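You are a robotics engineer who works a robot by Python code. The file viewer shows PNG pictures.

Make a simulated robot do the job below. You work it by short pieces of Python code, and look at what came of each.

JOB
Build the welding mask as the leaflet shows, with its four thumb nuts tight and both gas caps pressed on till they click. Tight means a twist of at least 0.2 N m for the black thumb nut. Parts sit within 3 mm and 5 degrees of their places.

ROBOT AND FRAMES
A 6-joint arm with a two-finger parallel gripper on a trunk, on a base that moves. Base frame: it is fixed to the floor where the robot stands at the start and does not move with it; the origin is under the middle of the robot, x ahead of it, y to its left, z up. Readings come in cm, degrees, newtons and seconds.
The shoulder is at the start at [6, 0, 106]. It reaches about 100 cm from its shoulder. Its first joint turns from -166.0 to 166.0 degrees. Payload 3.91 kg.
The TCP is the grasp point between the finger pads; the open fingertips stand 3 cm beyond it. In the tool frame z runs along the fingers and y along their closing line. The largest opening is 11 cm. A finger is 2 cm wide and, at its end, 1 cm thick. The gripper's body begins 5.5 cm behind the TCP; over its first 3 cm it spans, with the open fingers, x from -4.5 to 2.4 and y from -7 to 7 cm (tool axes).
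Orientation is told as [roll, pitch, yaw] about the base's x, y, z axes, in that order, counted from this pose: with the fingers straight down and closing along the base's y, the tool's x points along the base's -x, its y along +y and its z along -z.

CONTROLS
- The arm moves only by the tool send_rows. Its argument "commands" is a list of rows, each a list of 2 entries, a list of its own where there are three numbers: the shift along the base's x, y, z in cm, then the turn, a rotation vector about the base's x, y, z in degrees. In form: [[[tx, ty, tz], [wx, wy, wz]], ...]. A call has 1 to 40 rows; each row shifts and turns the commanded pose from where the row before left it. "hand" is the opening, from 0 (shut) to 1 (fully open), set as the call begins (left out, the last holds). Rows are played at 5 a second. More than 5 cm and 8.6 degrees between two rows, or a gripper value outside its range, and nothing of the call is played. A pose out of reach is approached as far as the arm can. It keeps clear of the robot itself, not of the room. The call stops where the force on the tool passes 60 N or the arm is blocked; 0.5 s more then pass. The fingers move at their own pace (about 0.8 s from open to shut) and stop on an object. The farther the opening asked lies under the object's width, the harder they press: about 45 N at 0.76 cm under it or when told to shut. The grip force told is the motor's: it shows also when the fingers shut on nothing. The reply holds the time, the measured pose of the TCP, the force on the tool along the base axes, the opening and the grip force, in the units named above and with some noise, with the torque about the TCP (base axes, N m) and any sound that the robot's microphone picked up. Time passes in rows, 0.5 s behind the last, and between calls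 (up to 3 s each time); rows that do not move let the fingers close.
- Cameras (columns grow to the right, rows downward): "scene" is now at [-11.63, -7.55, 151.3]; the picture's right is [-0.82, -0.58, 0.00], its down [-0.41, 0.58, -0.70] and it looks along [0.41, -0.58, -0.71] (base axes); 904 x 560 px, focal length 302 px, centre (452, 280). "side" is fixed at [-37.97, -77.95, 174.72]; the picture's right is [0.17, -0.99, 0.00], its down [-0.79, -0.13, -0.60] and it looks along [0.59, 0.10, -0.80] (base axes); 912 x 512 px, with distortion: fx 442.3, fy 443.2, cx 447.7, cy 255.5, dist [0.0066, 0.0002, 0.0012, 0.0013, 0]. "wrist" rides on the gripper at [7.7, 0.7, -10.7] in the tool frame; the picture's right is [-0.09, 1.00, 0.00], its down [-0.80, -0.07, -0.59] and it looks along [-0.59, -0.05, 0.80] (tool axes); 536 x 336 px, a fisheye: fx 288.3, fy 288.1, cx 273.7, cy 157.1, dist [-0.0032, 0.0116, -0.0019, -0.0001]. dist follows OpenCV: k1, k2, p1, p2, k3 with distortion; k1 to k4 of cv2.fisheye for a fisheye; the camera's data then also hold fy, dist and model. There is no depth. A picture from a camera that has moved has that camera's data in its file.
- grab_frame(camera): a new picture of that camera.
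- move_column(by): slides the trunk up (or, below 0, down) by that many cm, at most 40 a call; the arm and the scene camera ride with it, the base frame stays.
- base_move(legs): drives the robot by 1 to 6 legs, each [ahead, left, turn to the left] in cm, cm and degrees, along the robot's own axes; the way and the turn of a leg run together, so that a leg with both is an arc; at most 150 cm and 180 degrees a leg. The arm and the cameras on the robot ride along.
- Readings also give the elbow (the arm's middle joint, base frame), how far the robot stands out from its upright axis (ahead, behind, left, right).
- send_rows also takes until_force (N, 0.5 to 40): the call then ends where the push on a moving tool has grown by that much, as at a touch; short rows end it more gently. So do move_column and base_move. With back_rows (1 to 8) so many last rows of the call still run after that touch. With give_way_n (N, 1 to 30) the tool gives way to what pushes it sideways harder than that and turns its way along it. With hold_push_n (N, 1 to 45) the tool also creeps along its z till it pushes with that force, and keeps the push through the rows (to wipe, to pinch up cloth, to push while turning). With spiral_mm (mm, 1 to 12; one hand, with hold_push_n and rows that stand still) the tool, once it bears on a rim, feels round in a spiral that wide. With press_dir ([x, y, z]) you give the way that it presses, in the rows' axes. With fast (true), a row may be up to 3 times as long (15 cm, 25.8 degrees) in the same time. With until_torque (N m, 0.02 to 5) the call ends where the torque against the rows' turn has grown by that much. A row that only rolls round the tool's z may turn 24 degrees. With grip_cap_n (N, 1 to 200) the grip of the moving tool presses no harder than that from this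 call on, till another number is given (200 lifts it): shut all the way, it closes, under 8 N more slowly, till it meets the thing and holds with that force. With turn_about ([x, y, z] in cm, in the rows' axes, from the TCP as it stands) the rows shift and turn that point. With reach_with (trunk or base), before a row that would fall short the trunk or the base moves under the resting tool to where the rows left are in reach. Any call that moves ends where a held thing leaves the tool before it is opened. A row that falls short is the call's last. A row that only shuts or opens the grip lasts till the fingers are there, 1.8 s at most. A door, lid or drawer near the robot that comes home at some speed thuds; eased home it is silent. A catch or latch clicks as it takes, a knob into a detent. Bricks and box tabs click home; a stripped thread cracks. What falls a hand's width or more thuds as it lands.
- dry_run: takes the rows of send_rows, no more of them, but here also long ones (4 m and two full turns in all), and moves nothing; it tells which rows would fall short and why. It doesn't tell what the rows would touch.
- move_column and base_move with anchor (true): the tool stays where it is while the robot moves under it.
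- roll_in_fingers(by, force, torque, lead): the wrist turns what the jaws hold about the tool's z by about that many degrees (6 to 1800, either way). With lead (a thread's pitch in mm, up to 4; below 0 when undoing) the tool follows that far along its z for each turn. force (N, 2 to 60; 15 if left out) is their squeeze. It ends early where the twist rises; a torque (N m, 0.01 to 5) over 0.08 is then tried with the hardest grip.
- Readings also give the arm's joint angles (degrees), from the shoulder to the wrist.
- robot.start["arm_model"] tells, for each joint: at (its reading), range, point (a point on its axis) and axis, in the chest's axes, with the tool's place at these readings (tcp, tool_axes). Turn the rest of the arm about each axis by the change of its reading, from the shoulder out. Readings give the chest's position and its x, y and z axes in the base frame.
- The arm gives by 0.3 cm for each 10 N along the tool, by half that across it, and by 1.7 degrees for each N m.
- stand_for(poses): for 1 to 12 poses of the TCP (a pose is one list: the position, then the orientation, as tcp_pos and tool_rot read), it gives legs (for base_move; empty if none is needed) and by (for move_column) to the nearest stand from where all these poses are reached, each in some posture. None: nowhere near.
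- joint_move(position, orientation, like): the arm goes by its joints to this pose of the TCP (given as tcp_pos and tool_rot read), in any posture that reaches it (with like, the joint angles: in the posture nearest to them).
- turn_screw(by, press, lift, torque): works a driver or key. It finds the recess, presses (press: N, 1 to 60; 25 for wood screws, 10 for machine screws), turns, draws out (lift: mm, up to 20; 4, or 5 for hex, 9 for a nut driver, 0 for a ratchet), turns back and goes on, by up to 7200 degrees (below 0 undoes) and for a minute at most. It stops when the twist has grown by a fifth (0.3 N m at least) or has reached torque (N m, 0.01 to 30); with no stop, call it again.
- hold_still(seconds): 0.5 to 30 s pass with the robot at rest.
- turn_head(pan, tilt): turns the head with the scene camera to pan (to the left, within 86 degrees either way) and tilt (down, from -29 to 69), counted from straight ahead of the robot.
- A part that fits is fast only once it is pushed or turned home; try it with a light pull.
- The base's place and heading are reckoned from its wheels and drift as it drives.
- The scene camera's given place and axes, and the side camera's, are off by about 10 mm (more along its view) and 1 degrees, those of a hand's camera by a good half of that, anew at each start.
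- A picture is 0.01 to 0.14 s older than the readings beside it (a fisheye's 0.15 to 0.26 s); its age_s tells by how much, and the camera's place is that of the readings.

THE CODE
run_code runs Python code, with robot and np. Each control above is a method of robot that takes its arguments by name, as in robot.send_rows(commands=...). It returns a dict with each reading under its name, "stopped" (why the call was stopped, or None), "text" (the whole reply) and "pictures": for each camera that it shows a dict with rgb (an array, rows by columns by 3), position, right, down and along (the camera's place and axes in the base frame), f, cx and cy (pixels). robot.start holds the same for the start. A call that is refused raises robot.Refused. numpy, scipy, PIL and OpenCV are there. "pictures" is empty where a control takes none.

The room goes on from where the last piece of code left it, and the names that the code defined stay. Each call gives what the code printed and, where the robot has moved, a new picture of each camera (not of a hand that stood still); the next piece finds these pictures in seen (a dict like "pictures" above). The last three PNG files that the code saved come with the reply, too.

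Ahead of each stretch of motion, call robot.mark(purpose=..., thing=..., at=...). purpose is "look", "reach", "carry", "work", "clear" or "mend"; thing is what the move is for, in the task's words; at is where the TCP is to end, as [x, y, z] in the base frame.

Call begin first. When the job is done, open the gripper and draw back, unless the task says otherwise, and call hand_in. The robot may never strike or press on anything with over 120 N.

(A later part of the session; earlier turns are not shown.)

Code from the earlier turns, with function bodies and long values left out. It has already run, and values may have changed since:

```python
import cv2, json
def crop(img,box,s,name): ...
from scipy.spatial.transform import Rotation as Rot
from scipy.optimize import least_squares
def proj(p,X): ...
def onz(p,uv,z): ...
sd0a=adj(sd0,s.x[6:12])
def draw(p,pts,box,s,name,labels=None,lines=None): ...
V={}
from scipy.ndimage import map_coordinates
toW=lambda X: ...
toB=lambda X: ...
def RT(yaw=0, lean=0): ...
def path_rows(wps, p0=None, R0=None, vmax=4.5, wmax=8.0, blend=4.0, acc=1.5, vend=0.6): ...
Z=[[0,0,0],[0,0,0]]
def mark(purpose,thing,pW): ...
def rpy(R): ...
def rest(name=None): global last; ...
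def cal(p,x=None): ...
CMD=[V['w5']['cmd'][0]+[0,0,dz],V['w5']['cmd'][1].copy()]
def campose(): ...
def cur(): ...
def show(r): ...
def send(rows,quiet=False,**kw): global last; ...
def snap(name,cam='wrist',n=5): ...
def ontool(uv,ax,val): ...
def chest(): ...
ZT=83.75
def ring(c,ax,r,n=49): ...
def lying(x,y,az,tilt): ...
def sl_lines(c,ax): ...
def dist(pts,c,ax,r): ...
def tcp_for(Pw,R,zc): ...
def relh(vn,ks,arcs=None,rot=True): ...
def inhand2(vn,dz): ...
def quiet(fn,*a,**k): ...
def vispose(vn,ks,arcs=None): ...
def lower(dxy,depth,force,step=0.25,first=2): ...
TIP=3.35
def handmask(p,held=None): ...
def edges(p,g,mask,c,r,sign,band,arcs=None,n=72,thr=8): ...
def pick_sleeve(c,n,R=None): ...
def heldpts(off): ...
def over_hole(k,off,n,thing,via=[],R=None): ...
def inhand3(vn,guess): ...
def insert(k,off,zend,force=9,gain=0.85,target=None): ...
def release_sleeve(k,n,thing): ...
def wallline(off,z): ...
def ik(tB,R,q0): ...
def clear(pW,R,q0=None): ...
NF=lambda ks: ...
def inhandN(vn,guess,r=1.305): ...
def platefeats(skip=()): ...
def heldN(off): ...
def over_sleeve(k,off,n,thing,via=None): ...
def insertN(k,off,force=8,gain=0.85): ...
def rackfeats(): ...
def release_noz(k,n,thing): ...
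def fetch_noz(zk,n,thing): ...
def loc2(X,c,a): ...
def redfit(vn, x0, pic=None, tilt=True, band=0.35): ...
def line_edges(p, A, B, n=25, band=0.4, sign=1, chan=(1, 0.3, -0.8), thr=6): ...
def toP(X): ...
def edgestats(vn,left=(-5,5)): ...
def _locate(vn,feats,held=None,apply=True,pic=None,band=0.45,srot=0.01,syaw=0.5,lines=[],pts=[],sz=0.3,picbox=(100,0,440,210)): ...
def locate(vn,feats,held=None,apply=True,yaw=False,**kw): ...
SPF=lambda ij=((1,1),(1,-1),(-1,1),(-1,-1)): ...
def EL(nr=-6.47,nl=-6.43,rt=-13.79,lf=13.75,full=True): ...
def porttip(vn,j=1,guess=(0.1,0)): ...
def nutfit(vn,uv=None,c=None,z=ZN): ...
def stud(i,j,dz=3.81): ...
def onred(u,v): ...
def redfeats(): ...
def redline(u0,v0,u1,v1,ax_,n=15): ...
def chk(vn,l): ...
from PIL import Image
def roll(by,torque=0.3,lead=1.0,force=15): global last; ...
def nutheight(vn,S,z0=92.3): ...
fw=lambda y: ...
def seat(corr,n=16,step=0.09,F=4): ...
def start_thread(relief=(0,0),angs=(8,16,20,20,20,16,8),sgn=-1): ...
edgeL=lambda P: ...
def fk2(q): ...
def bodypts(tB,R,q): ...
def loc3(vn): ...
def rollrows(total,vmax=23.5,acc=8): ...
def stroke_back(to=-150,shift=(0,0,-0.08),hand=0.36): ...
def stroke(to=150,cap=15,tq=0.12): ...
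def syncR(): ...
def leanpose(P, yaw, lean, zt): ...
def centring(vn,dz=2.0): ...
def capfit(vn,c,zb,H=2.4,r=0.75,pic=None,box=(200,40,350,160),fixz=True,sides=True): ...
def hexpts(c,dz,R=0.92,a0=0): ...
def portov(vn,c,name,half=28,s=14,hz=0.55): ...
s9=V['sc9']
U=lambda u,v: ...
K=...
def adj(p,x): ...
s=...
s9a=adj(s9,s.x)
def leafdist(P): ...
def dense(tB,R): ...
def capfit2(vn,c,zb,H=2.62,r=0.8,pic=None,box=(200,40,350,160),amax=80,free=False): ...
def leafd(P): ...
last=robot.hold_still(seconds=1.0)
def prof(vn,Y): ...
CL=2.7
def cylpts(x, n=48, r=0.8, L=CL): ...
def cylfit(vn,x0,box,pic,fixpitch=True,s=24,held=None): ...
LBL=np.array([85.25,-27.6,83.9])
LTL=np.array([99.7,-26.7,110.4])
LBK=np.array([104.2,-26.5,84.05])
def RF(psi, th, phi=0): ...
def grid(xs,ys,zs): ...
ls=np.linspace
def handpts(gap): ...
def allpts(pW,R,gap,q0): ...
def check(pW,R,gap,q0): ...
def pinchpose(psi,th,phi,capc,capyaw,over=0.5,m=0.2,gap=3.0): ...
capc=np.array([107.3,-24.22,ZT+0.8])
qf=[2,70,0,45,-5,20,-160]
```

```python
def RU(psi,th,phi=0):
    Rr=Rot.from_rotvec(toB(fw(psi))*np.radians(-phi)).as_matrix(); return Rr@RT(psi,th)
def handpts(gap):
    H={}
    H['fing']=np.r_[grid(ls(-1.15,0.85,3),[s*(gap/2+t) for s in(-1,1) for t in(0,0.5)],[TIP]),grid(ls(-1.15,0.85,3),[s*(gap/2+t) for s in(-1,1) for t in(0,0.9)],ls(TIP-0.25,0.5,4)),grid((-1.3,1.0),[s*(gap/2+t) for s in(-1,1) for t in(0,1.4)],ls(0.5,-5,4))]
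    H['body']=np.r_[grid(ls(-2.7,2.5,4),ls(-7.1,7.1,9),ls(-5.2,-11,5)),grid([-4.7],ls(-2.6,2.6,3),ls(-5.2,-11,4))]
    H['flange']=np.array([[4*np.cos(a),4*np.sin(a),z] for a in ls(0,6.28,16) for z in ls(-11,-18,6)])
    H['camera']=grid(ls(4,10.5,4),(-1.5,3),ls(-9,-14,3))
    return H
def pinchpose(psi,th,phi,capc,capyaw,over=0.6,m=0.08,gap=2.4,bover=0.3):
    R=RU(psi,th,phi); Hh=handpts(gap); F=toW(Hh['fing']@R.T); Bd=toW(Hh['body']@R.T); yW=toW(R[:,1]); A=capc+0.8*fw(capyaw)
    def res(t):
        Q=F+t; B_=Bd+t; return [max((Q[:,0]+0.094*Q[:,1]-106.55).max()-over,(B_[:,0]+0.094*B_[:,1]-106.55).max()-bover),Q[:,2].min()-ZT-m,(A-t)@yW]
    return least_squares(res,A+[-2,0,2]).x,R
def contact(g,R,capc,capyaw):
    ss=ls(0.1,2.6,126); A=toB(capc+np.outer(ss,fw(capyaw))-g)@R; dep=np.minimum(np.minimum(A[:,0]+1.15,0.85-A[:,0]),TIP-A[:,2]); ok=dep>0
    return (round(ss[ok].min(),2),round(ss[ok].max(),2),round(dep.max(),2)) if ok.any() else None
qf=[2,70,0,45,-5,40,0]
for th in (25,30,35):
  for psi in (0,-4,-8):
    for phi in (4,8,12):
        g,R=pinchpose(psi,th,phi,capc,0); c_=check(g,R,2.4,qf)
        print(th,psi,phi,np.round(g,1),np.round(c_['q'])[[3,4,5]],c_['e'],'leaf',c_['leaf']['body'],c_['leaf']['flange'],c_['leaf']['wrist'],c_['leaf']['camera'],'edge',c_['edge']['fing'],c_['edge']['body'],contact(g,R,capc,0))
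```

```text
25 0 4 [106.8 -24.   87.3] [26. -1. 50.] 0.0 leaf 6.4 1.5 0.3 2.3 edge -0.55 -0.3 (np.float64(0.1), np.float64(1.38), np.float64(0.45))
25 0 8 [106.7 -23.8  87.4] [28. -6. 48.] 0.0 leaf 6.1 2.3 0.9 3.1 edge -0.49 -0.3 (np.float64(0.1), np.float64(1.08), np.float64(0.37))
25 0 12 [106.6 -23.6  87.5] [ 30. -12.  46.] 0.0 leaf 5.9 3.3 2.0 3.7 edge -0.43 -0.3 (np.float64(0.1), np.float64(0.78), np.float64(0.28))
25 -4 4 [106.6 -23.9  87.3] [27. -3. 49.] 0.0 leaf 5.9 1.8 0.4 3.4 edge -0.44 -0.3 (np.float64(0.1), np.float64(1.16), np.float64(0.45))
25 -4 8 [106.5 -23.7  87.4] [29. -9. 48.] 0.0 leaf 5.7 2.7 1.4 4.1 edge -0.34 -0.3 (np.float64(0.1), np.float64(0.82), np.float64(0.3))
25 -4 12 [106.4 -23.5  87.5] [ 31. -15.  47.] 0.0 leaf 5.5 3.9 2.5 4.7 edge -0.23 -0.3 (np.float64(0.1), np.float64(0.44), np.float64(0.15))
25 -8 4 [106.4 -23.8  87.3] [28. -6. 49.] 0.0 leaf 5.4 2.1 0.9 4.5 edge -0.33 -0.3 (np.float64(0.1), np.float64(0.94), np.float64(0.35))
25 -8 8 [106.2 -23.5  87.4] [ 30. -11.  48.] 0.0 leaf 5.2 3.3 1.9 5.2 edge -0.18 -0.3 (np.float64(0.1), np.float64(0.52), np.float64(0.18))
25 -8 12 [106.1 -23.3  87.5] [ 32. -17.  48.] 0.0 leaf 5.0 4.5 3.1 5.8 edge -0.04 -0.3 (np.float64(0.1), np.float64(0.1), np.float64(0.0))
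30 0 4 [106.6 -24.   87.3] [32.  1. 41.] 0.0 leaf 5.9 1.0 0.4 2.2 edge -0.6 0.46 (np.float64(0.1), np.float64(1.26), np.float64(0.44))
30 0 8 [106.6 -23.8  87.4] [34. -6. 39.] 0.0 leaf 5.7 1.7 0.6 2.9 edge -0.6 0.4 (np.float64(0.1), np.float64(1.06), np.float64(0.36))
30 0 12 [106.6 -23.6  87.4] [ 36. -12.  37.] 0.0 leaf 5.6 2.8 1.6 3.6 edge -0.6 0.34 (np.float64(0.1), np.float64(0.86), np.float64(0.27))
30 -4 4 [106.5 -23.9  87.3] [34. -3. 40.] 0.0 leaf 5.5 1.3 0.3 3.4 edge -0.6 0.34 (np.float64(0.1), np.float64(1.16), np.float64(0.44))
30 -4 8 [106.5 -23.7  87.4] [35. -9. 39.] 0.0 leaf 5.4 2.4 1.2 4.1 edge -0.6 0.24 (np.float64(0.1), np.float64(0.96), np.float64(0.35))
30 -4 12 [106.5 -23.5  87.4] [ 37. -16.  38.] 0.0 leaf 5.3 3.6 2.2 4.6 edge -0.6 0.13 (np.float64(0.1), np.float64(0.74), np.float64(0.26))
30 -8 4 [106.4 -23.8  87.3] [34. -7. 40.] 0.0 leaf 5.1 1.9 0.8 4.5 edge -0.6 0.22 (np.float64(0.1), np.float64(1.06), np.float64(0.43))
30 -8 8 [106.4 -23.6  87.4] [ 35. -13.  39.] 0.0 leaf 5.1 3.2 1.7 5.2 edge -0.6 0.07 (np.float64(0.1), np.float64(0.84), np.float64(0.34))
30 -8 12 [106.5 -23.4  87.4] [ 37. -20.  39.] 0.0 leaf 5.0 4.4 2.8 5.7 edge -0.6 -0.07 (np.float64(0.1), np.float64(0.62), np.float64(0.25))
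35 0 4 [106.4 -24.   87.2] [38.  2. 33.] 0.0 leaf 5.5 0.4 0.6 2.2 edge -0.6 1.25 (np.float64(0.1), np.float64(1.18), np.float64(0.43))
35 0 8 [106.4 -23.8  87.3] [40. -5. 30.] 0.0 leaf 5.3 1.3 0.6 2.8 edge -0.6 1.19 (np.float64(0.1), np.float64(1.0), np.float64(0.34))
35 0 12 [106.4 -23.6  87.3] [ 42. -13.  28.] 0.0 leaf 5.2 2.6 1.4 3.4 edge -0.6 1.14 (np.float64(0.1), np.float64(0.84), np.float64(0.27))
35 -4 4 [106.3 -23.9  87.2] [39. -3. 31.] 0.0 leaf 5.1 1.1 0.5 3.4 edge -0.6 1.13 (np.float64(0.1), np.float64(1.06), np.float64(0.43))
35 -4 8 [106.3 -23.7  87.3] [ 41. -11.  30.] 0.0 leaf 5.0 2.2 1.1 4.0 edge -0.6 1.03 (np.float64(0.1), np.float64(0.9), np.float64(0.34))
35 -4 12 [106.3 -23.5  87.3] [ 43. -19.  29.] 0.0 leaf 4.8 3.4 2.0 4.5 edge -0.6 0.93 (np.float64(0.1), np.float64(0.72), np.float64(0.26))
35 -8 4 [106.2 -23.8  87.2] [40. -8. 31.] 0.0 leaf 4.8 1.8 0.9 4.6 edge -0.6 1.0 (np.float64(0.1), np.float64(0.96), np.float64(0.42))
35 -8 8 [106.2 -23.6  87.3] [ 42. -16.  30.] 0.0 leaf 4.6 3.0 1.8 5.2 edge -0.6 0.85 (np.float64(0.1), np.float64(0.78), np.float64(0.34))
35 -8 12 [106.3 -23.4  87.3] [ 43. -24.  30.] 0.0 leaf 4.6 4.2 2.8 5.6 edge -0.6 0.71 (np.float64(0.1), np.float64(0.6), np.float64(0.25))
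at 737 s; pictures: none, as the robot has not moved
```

```python
sc=adj(V['sc10'],s.x) if False else None
xs=least_squares(lambda x:np.r_[np.concatenate([(proj(adj(s9,x),toB(X))[0]-u)/0.4 for X,u in K]),x[:3]/1.5,x[3:]/1.5],np.zeros(6)).x
sca=dict(s9a); sca['rgb']=V['sc10']['rgb']; sdb=dict(sd0a); sdb['rgb']=V['sd10']['rgb']
q=last['joint angles']; pts,axs=fk2(q); tB,Rr=cur()
wp=tB-20.5*Rr[:,2]; print(toW(pts[5]),toW(wp))
wp=pts[5]; fa=axs[4]*np.sign(axs[4]@(wp-pts[4])); j6=axs[5]*np.sign(axs[5]@(pts[4]-wp)); n=np.cross(fa,j6)
ring=lambda c,u,v,r:[c+r*(u*np.cos(t)+v*np.sin(t)) for t in ls(0,6.283,40)]
L=[ring(wp+j6*a,fa,n,3.6) for a in (-4.0,4.0)]+[ring(tB-Rr[:,2]*z,Rr[:,0],Rr[:,1],3.4) for z in (12,16)]
L+=[[tB+Rr@[x,y,z] for x,y in ((-2.7,-7.1),(2.5,-7.1),(2.5,7.1),(-2.7,7.1),(-2.7,-7.1))] for z in (-5.2,-11)]+[toB(np.array([LBL+(LTL-LBL)*t for t in ls(0,1,10)]))]
draw(sca,None,(350,110,450,240),9,'a.png',lines=L); draw(sdb,None,(410,120,600,280),7,'b.png',lines=L)
Image.fromarray(np.vstack([np.hstack([(lambda k:(draw(cal(V[k]),None,(0,0,268,336),2,'t.png',lines=[toB(np.array([LBL+(LTL-LBL)*t for t in ls(0,1,40)])),toB(np.array([LBL+(LBK-LBL)*t for t in ls(0,1,40)]))]),np.array(Image.open('t.png')))[1])(k) for k in ('y5','y1','y2')])])).save('c.png')
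```

```text
[ 71.97 -19.36 115.93] [ 72.27 -19.39 115.6 ]
at 737 s; pictures: b.png, t.png, c.png
```

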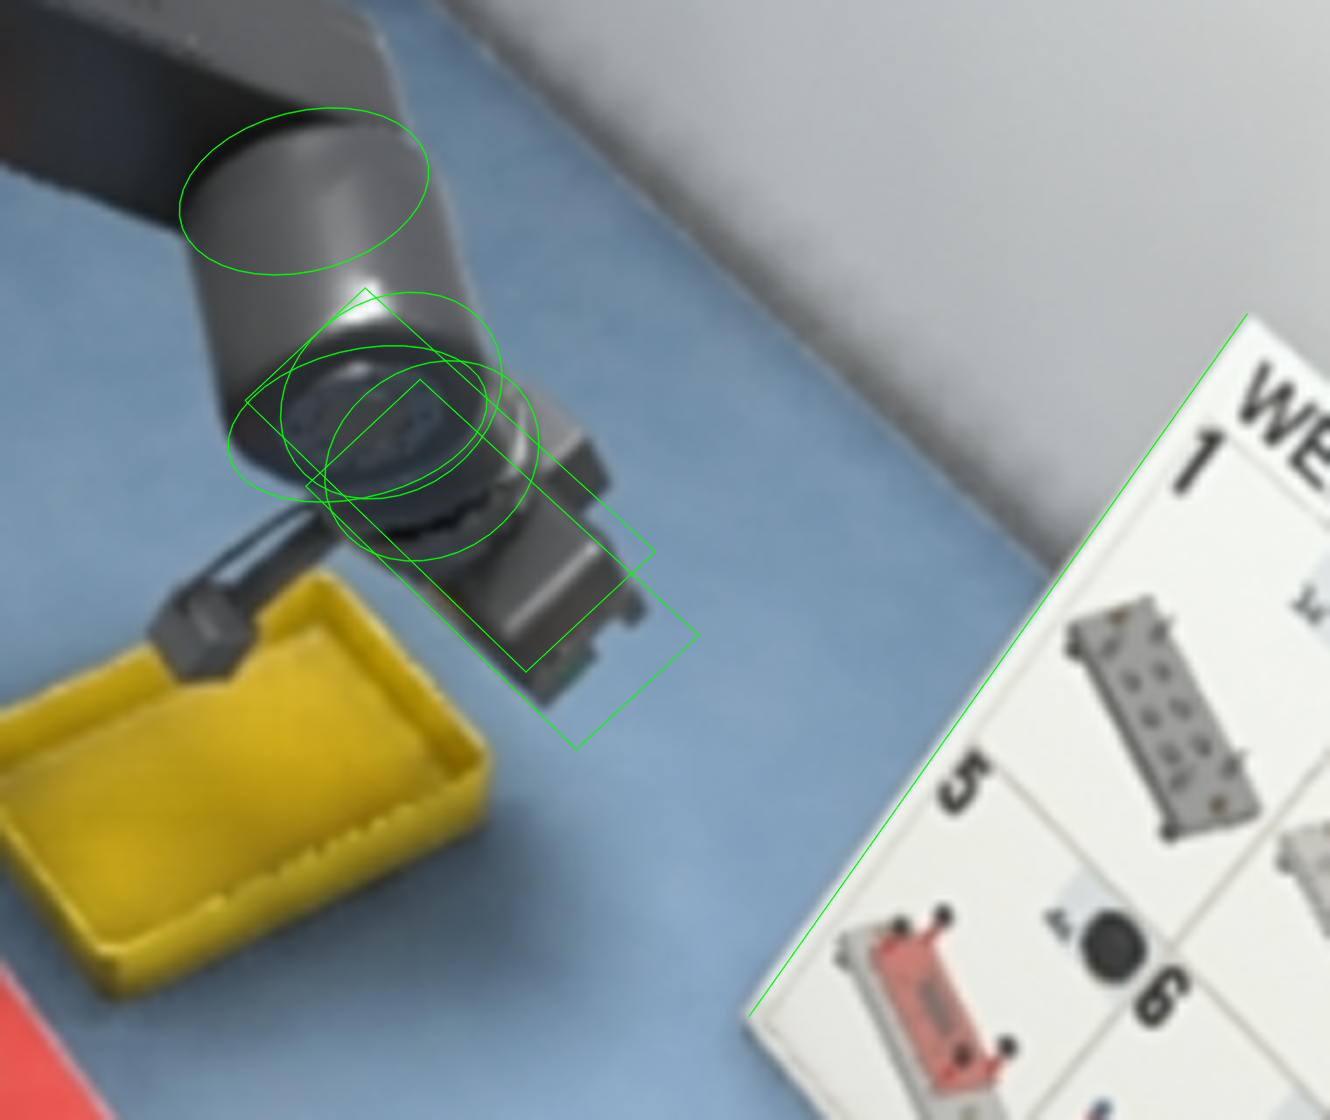

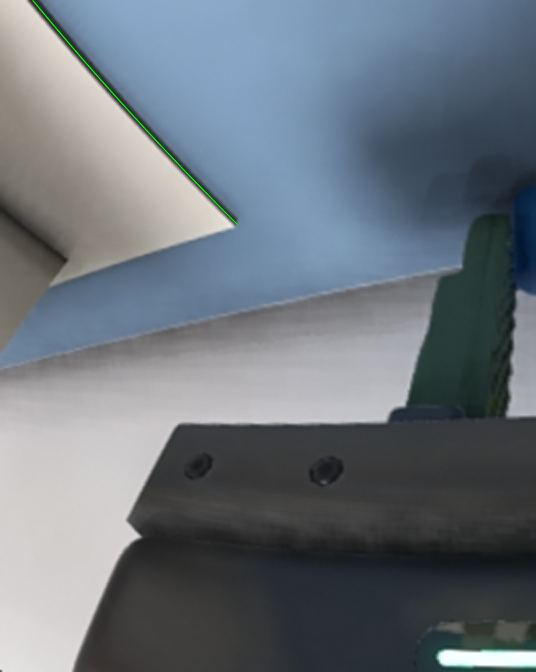

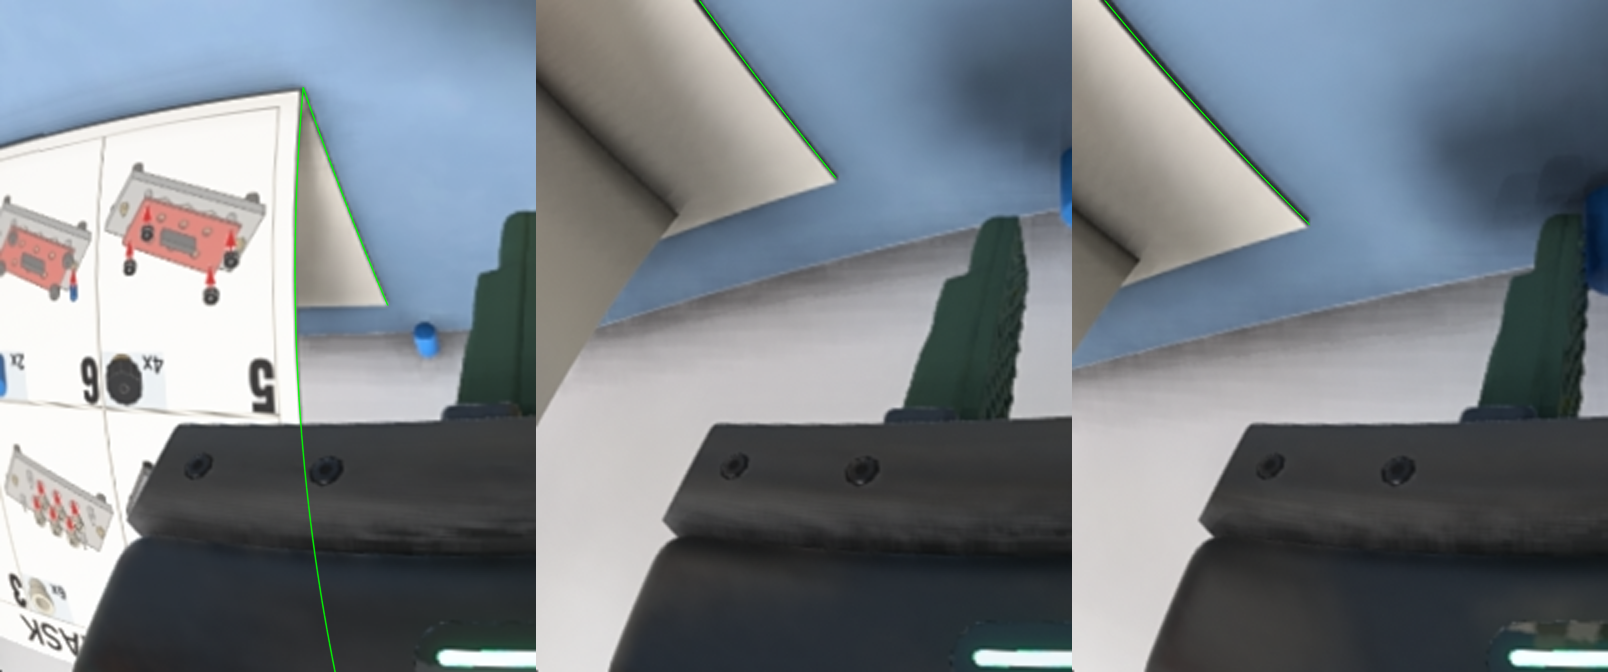

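View a.png

```text
The path a.png is not an absolute path, it should start with `/`. Maybe you meant /a.png?
```

```python
draw(sca,None,(350,110,450,240),9,'a.png',lines=L)
_bp=bodypts
def bodypts(tB,R,q):
    P=_bp(tB,R,q); pts,axs=fk2(q); wp=tB-20.6*R[:,2]; fa=axs[4]*np.sign(axs[4]@(pts[5]-pts[4])); j6=axs[5]*np.sign(axs[5]@(pts[4]-pts[5])); n=np.cross(fa,j6)
    P['wrist']=toW(np.array([wp+j6*a+rr*(fa*np.cos(t)+n*np.sin(t)) for a,rr in ((-4.1,3.7),(4.5,3.7)) for t in np.arange(0,6.28,0.4)]+[wp-j6*4.1+rr*(fa*np.cos(t)+n*np.sin(t)) for rr in (1.2,2.5) for t in np.arange(0,6.28,0.4)]))
    return P
_hp=handpts
def handpts(gap):
    H=_hp(gap); H['flange']=np.array([[3.6*np.cos(a),3.6*np.sin(a),z] for a in ls(0,6.28,24) for z in ls(-11,-19,9)]); return H
def allpts(pW,R,gap,q0):
    tB=toB(pW); q,e=ik(tB,R,q0); P={k:toW(tB+v@R.T) for k,v in handpts(gap).items()}; BP=bodypts(tB,R,q); P['wrist']=BP['wrist']; P['forearm']=BP['forearm']; return q,e,P
for th,psi,phi in ((27,-3,6),(28,-5,5),(28,-5,7),(30,-6,5),(30,-8,4),(27,0,8)):
    g,R=pinchpose(psi,th,phi,capc,0,over=0.7,bover=0.4); c_=check(g,R,2.4,qf)
    print(th,psi,phi,np.round(g,2),np.round(c_['q']),c_['e'],c_['leaf'],c_['edge'],c_['z'],contact(g,R,capc,0))
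```

```text
27 -3 6 [106.75 -23.85  87.36] [ 6. 77.  0. 30. -5. 46. -2.] 0.0 {'fing': 12.4, 'body': 5.9, 'flange': 2.0, 'camera': 3.5, 'wrist': 1.3, 'forearm': 10.3} {'fing': -0.7, 'body': -0.26, 'camera': 9.11} {'fing': 0.08, 'body': 6.35, 'camera': 6.53} (np.float64(0.1), np.float64(1.26), np.float64(0.4))
28 -5 5 [106.67 -23.85  87.32] [ 6. 77.  0. 31. -5. 44.  0.] 0.0 {'fing': 12.3, 'body': 5.7, 'flange': 1.9, 'camera': 3.9, 'wrist': 1.3, 'forearm': 10.2} {'fing': -0.7, 'body': -0.14, 'camera': 9.15} {'fing': 0.08, 'body': 6.36, 'camera': 6.32} (np.float64(0.1), np.float64(1.24), np.float64(0.42))
28 -5 7 [106.67 -23.75  87.37] [ 5. 77.  0. 32. -8. 43.  2.] 0.0 {'fing': 12.2, 'body': 5.6, 'flange': 2.6, 'camera': 4.3, 'wrist': 1.9, 'forearm': 11.1} {'fing': -0.7, 'body': -0.2, 'camera': 9.1} {'fing': 0.08, 'body': 6.15, 'camera': 6.25} (np.float64(0.1), np.float64(1.12), np.float64(0.38))
30 -6 5 [106.56 -23.82  87.29] [ 6. 76.  0. 34. -6. 40.  2.] 0.0 {'fing': 12.1, 'body': 5.4, 'flange': 2.1, 'camera': 4.1, 'wrist': 1.4, 'forearm': 10.4} {'fing': -0.7, 'body': 0.15, 'camera': 9.38} {'fing': 0.08, 'body': 6.16, 'camera': 5.81} (np.float64(0.1), np.float64(1.16), np.float64(0.42))
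30 -8 4 [106.52 -23.81  87.27] [ 6. 76.  0. 34. -7. 40.  4.] 0.0 {'fing': 12.0, 'body': 5.2, 'flange': 2.1, 'camera': 4.5, 'wrist': 1.5, 'forearm': 10.5} {'fing': -0.7, 'body': 0.12, 'camera': 9.26} {'fing': 0.08, 'body': 6.27, 'camera': 5.85} (np.float64(0.1), np.float64(1.16), np.float64(0.43))
27 0 8 [106.82 -23.82  87.4 ] [ 6. 77.  0. 30. -6. 45. -5.] 0.0 {'fing': 12.5, 'body': 6.1, 'flange': 2.1, 'camera': 3.0, 'wrist': 1.5, 'forearm': 10.5} {'fing': -0.7, 'body': -0.19, 'camera': 9.26} {'fing': 0.08, 'body': 6.13, 'camera': 6.46} (np.float64(0.1), np.float64(1.22), np.float64(0.36))
at 737 s; pictures: a.png
```

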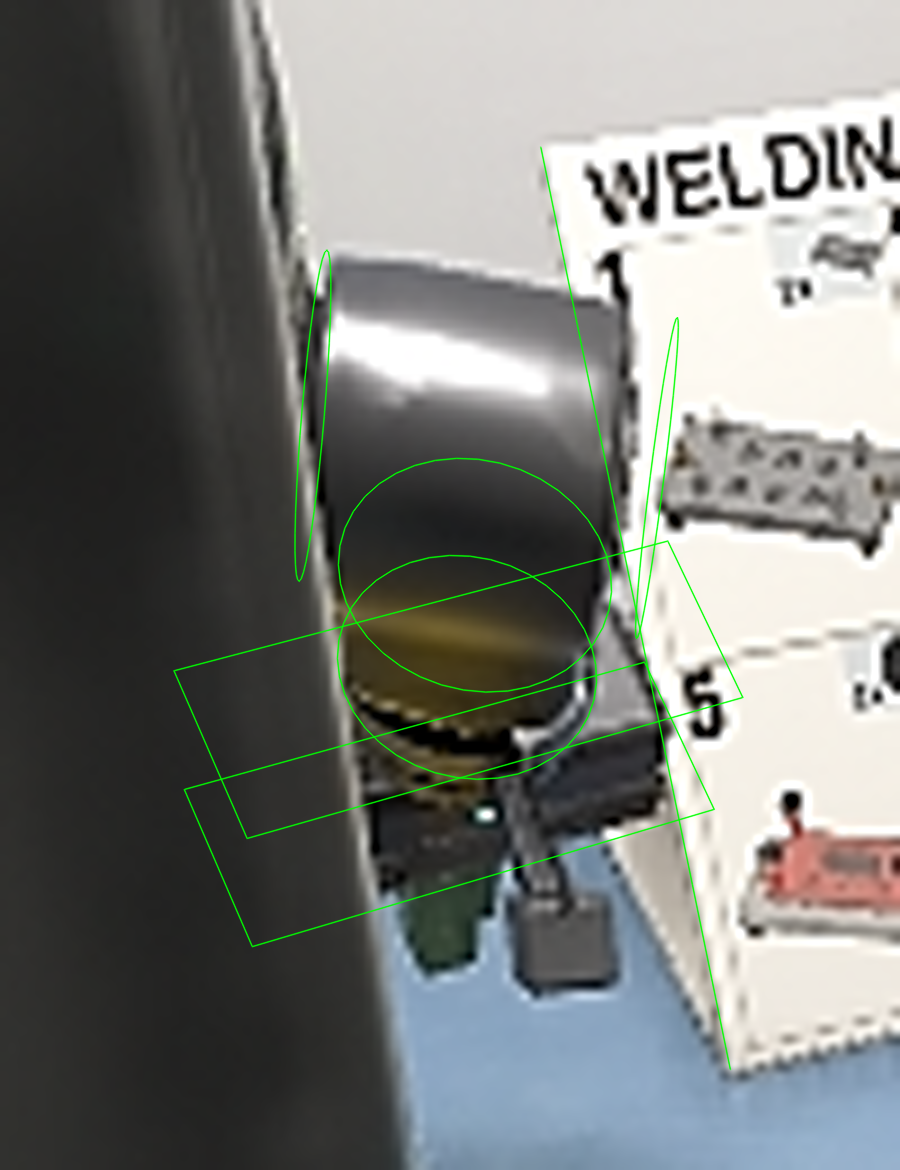

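```python
TH,PS,PH=28,-4,5
g,R=pinchpose(PS,TH,PH,capc,0,over=0.7,bover=0.4,gap=2.6); look=g+[-1.6,0.1,2.3]
print(g,look)
wps=[(np.array([98.5,-17.5,92.5]),R),(np.array([104.0,-19.0,90.2]),R),(look,R)]
rows=path_rows(wps,*cur(),blend=3.0,vend=0.4,acc=1.0,vmax=3.5)
def pathcheck(rows,gap,verbose=True):
    t,Rr=cur(); q=last['joint angles']; out=[]
    for r_ in rows:
        t=t+np.array(r_[0]); Rr=Rot.from_rotvec(np.radians(r_[1])).as_matrix()@Rr
        c_=check(toW(t),Rr,gap,q); q=c_['q']; k=min(c_['leaf'],key=c_['leaf'].get); out.append(c_)
        if verbose: print(np.round(toW(t),1),np.round(q).astype(int),c_['e'],'leaf',k,c_['leaf'][k],'edge',min(c_['edge'].values()),'z',c_['z'])
    return out
pathcheck(rows,2.6); print(robot.dry_run(commands=rows)['text'])
```

```text
[106.67 -23.88  87.33] [105.07 -23.78  89.63]
[ 81.8 -18.   96.8] [  7  41   0  85  13  30 -26] 0.0 leaf fing 9.5 edge 23.85 z {'fing': 9.69, 'body': 16.69, 'camera': 16.7}
[ 83.6 -17.9  96.4] [  6  43   0  83  11  29 -22] 0.0 leaf fing 8.5 edge 22.08 z {'fing': 9.21, 'body': 16.14, 'camera': 16.15}
[ 86.3 -17.8  95.7] [  5  46   0  80   7  29 -16] 0.0 leaf body 7.3 edge 19.42 z {'fing': 8.49, 'body': 15.31, 'camera': 15.33}
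[ 89.4 -17.7  94.9] [ 4 49  0 75  2 29 -9] 0.0 leaf body 4.9 edge 16.2 z {'fing': 7.66, 'body': 14.35, 'camera': 14.36}
[ 92.5 -17.7  94. ] [ 3 53  0 70 -2 30 -3] 0.0 leaf body 3.0 edge 12.98 z {'fing': 6.83, 'body': 13.38, 'camera': 13.38}
[ 95.7 -17.6  93.2] [ 2 57  0 64 -7 31  3] 0.0 leaf body 2.9 edge 9.77 z {'fing': 6.0, 'body': 12.41, 'camera': 12.39}
[ 98.8 -17.7  92.3] [  2  61   0  58 -10  33   7] 0.0 leaf body 3.1 edge 6.63 z {'fing': 5.05, 'body': 11.34, 'camera': 11.29}
[101.7 -18.4  91.2] [ 2 66  0 50 -9 37  6] 0.0 leaf body 2.9 edge 3.74 z {'fing': 3.9, 'body': 10.19, 'camera': 10.15}
[104.  -20.1  90.2] [ 3 70  0 42 -7 40  3] 0.0 leaf body 2.6 edge 1.57 z {'fing': 2.9, 'body': 9.19, 'camera': 9.15}
[104.7 -22.2  89.8] [ 5 71  0 39 -6 41  0] 0.0 leaf wrist 2.5 edge 1.1 z {'fing': 2.57, 'body': 8.86, 'camera': 8.82}
[105.  -23.4  89.7] [ 6 72  0 37 -5 42 -1] 0.0 leaf wrist 1.2 edge 0.94 z {'fing': 2.42, 'body': 8.71, 'camera': 8.67}
[105.1 -23.8  89.6] [ 6 73  0 37 -5 43 -1] 0.0 leaf wrist 0.9 edge 0.89 z {'fing': 2.38, 'body': 8.67, 'camera': 8.63}
every row is in reach
at 737 s; pictures: scene, wrist, side
```

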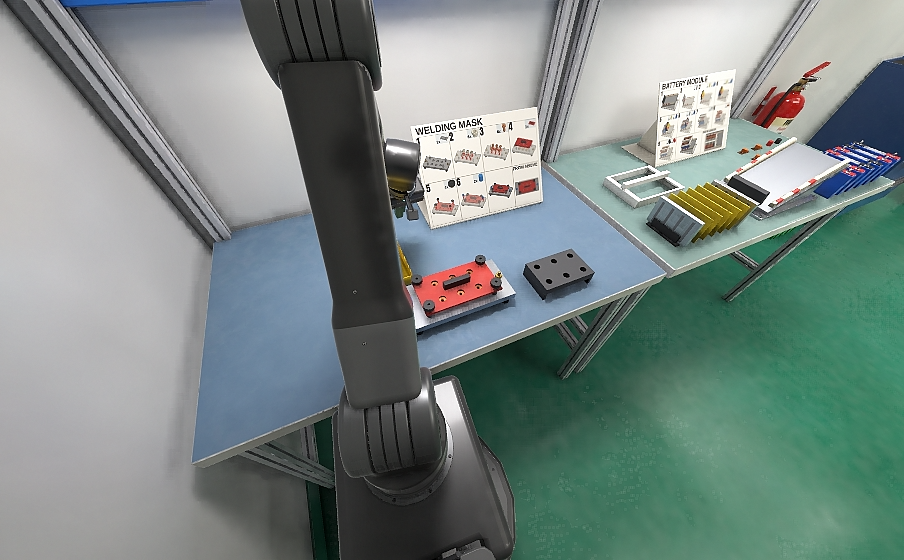

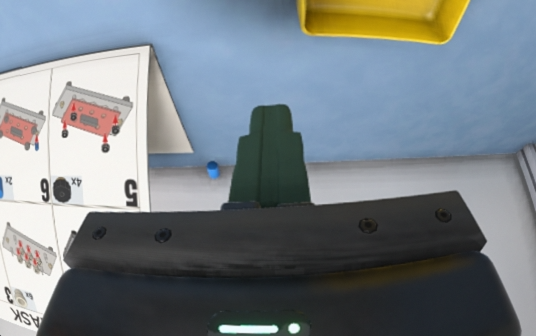

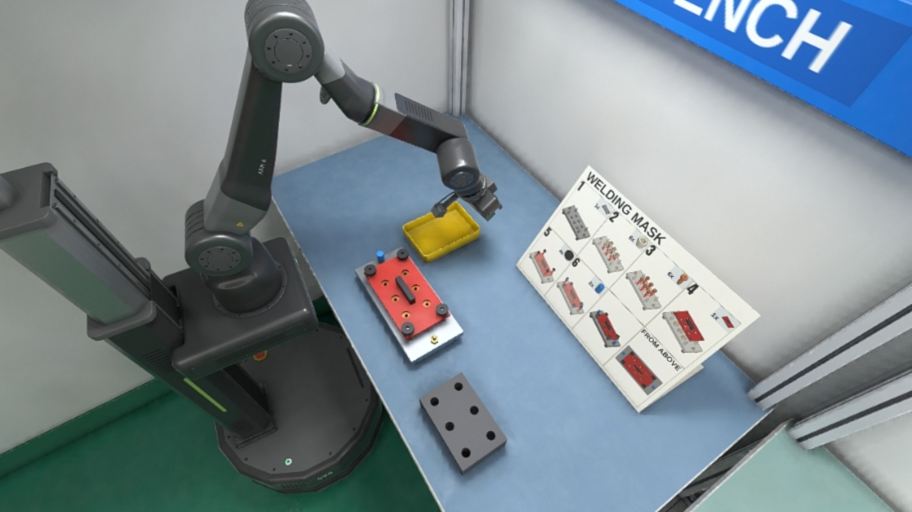

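```python
mark('mend','gas cap 2',g)
wps=[(np.array([98.5,-17.3,92.5]),R),(np.array([104.0,-18.6,90.2]),R),(look+[-0.1,1.5,0],R)]
rows=path_rows(wps,*cur(),blend=3.0,vend=0.4,acc=1.0,vmax=3.5)
r=send(rows+[Z,Z],hand=0.24,grip_cap_n=7); rest('z1'); print(last['tool_rot'],rpy(campose()[1]),rpy(CMD[1]))
snap('sc11','scene'); crop(V['sc11']['rgb'],(360,100,450,220),10,'b.png')
p=cal(V['z1']); A,B,_,_=cylpts([107.3,-24.22,0,0])
draw(p,None,(170,50,340,170),8,'a.png',lines=[toB(A),toB(B),toB(np.array([[106.55-0.094*y_,y_,ZT] for y_ in ls(-32,-12,20)]))])
```

```text
t 739.9 cmd [104.97 -22.28  89.63] [ -5.66 -27.88  -1.35] cam-cmd [-0.27  0.03  0.45] read-cmd [-0.09  0.1   0.44] F [ 0.54 -0.28 -0.1 ] M [0.01 0.03 0.  ] gap 2.59 grip 0.1 q [5.2, 70.9, 0.0, 39.2, -5.1, 41.8, -0.1] trunk 6.5 ['mean force: [0.12, -0.26, 0.28]']
[-5.5, -27.8, -55.0] [ -5.39 -27.78  -1.46] [ -5.66 -27.88  -1.35]
at 740 s; pictures: scene, wrist, side, b.png, a.png
```

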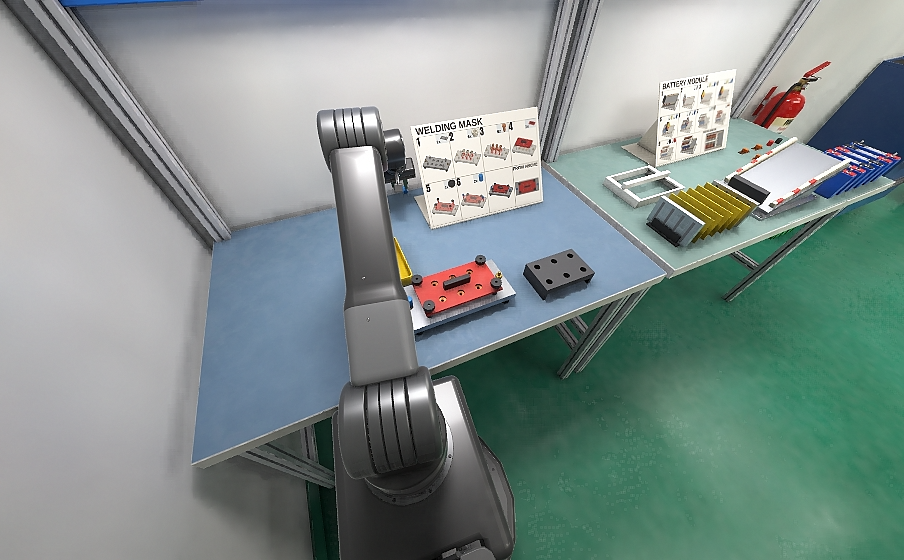

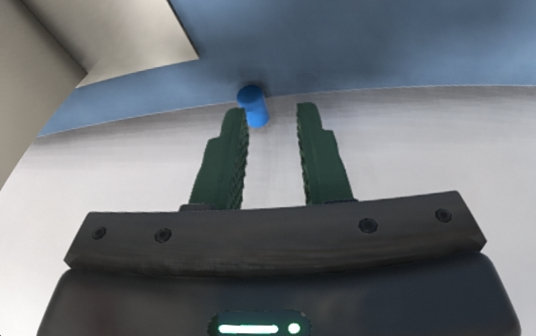

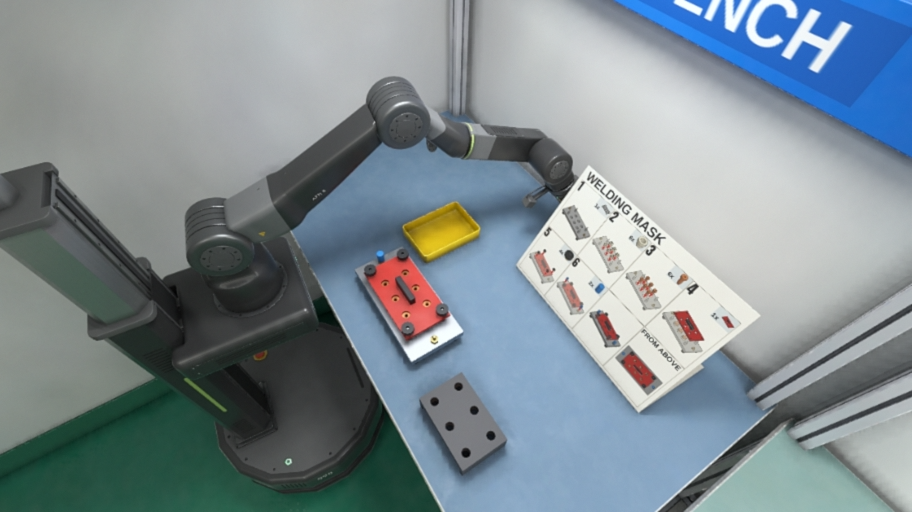

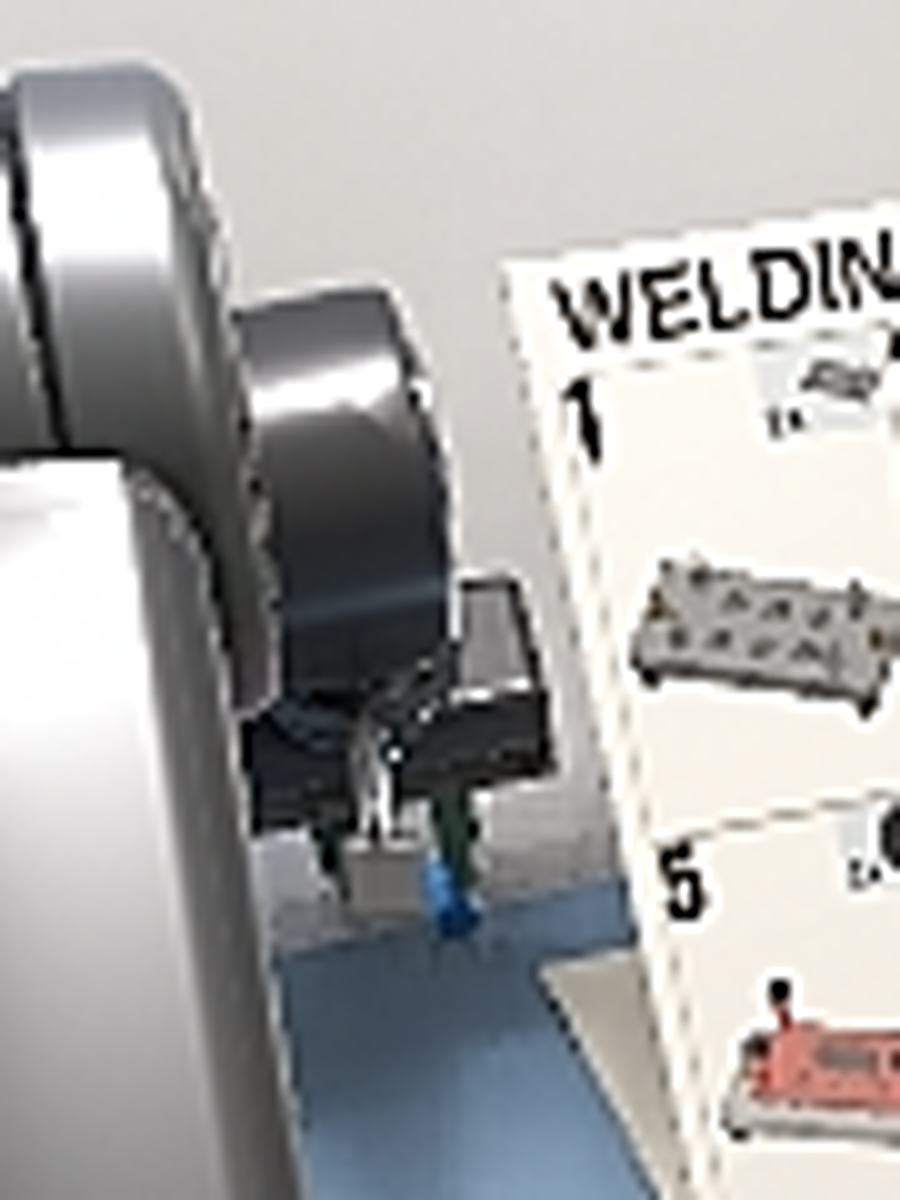

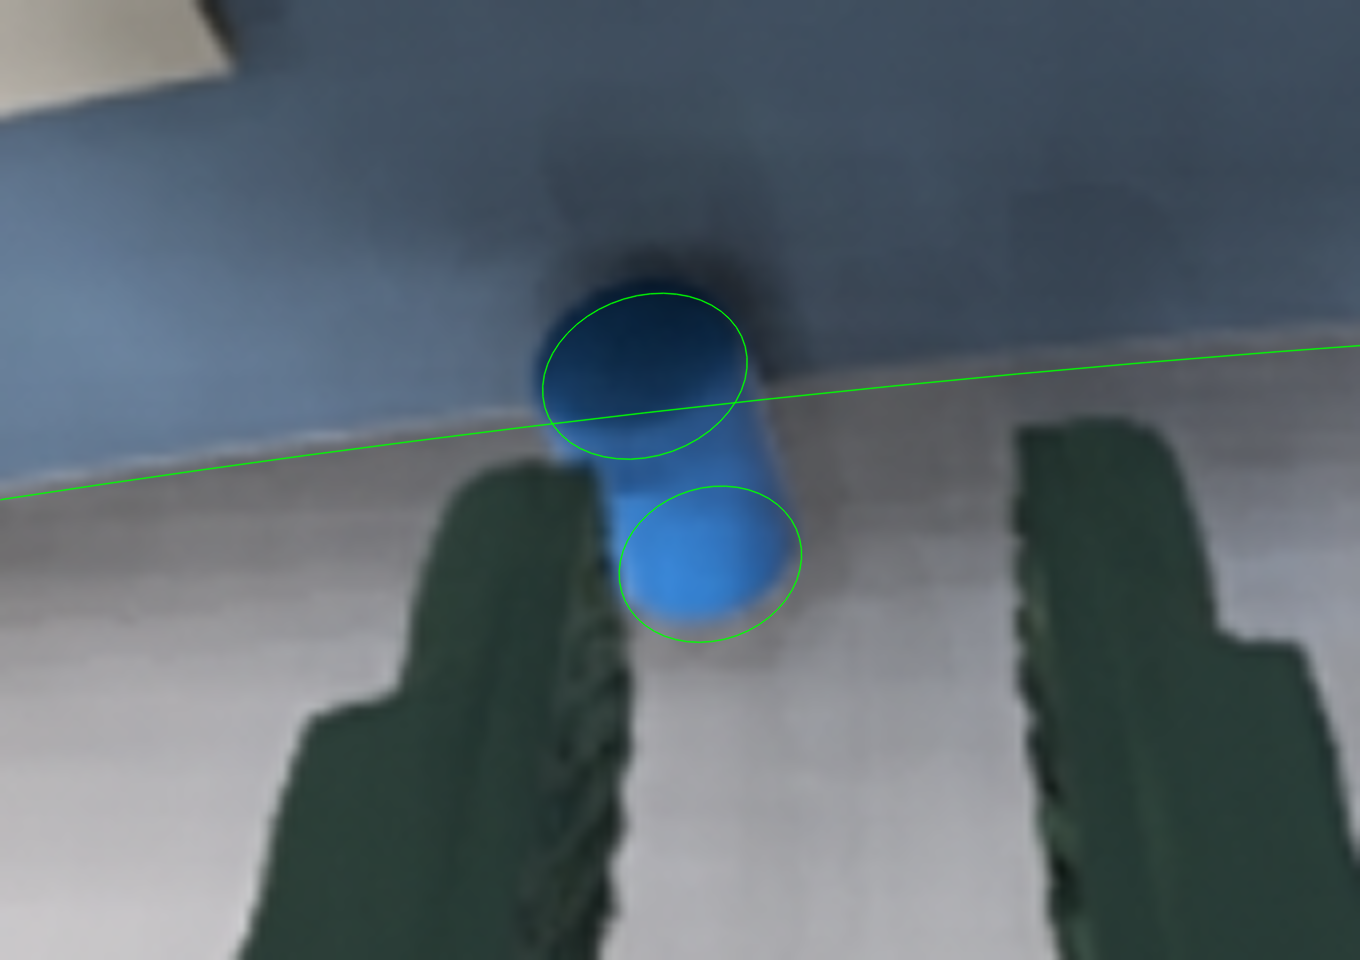

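```python
CMD[0]=CMD[0]+np.array([0,0,0.28]); V['z1']['cmd']=cur(); p=cal(V['z1'])
def edgefit(vn,Ys):
    p=cal(V[vn]); g_=p['rgb'].astype(np.float32)@np.array([-1,0,1.],np.float32); out=[]
    for y_ in Ys:
        ds=ls(-0.8,0.8,65); uv=proj(p,toB(np.c_[106.55-0.094*y_+ds,np.full(65,y_),np.full(65,ZT)])); v=map_coordinates(g_,[uv[:,1],uv[:,0]],order=1); h_=(v[:12].mean()+v[-12:].mean())/2
        out.append(ds[np.argmin(abs(v-h_)+ (abs(ds)>0.6)*1e3)])
    return np.round(out,2)
print('edge',edgefit('z1',[-32,-30,-28,-26.5,-22,-18,-16,-14]))
print('foot corner',toW(onz(p,(170+234/8-0.44,50+72/8-0.44),ZT+0.3)))
x=cylfit('z1',[107.3,-24.2,0,0],(228,76,278,134),'a.png',s=16)
```

```text
edge [0.15 0.15 0.12 0.12 0.1  0.1  0.1  0.07]
foot corner [104.4  -26.7   84.05]
 fit [107.43 -24.34  -0.48   0.  ] 24.09 near end from edge -1.4114910495593307
at 740 s; pictures: a.png
```

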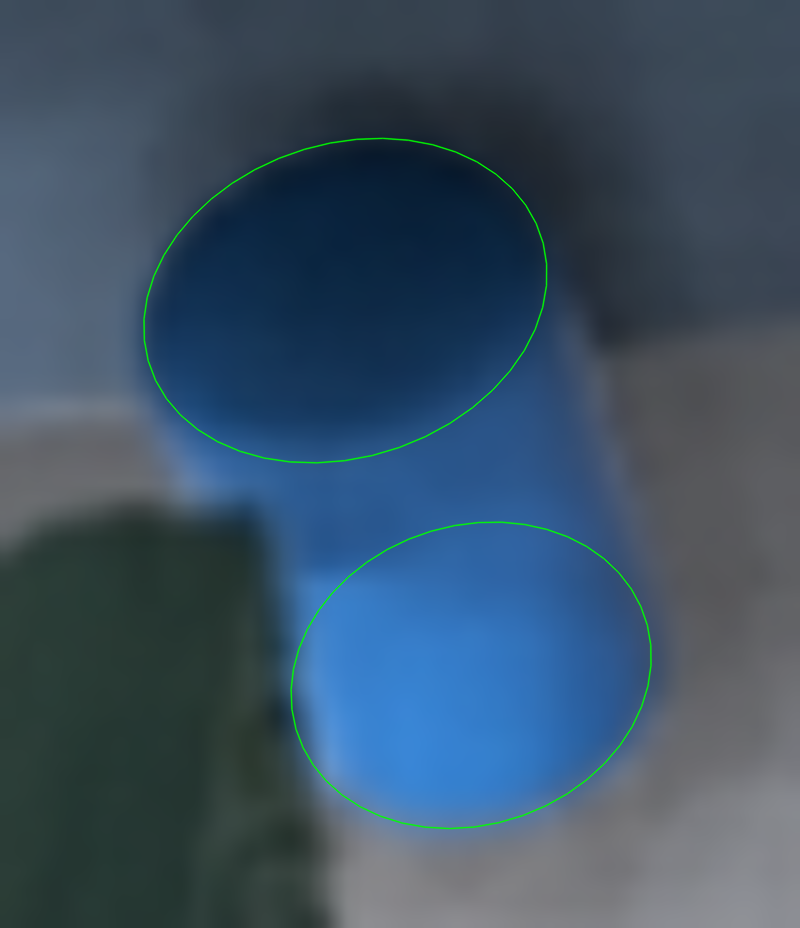

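```python
CMD[0]=CMD[0]+toB(np.array([-0.12,0,0])); capc=np.array([107.31,-24.34,ZT+0.8]); capy=-0.5
g,R=pinchpose(PS,TH,PH,capc,capy,over=0.65,bover=0.4,gap=2.6); print(g,contact(g,R,capc,capy))
a1=g+[-0.5,0.06,1.95]
rows=path_rows([(a1,R)],*cur(),vend=0.25,acc=0.4,vmax=0.8); pathcheck(rows,2.6)
r=send(rows+[Z,Z],until_force=4); rest('z2'); show(last)
print('edge',edgefit('z2',[-32,-30,-28,-20,-18,-16,-14]))
x=cylfit('z2',[107.3,-24.3,0,0],(252,88,294,150),'b.png',s=16)
p=cal(V['z2']); draw(p,None,(200,60,350,180),8,'a.png',lines=[toB(v) for v in cylpts(x)[:2]]+[toB(np.array([[106.55-0.094*y_,y_,ZT] for y_ in ls(-32,-12,20)]))])
snap('sc12','scene'); crop(V['sc12']['rgb'],(360,100,450,220),8,'c.png')
```

```text
[106.63 -24.    87.33] (np.float64(0.1), np.float64(1.18), np.float64(0.41))
[105.  -22.5  89.8] [ 5 72  0 38 -5 42  0] 0.0 leaf wrist 2.2 edge 0.81 z {'fing': 2.57, 'body': 8.86, 'camera': 8.82}
[105.4 -23.   89.7] [ 6 73  0 36 -5 43 -1] 0.0 leaf wrist 1.8 edge 0.5 z {'fing': 2.4, 'body': 8.69, 'camera': 8.64}
[105.7 -23.4  89.5] [ 6 74  0 35 -5 44 -1] 0.0 leaf wrist 1.3 edge 0.19 z {'fing': 2.23, 'body': 8.51, 'camera': 8.47}
[106.  -23.8  89.3] [ 6 74  0 33 -5 44 -2] 0.0 leaf wrist 1.0 edge -0.06 z {'fing': 2.08, 'body': 8.37, 'camera': 8.33}
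[106.1 -23.9  89.3] [ 6 74  0 33 -4 44 -2] 0.0 leaf wrist 0.8 edge -0.16 z {'fing': 2.03, 'body': 8.32, 'camera': 8.28}
t 742.0 cmd [106.13 -23.94  89.28] [ -5.66 -27.88  -1.35] cam-cmd [-0.35  0.12 -0.08] read-cmd [-0.23  0.07 -0.1 ] F [-0.44  0.58 -0.3 ] M [-0.   -0.02  0.02] gap 2.59 grip 0.0 q [6.3, 73.7, 0.0, 34.2, -4.2, 43.9, -1.9] trunk 6.5 ['mean force: [-0.17, -0.07, 0.09]']
t 742.6 cmd [106.13 -23.94  89.28] [ -5.66 -27.88  -1.35] cam-cmd [-0.34  0.12 -0.07] read-cmd [-0.23  0.07 -0.08] F [ 0.2 -0.4 -0.1] M [-0.01  0.03 -0.01] gap 2.59 grip 0.0 q [6.3, 73.7, 0.0, 34.2, -4.2, 43.8, -1.9] trunk 6.5 ['mean force: [-0.16, 0.14, 0.34]']
edge [0.32 0.32 0.35 0.3  0.27 0.25 0.27]
 fit [107.55 -24.45   0.37   0.  ] 61.89 near end from edge -1.2954935479078244
at 743 s; pictures: scene, wrist, side, b.png, a.png, c.png
```

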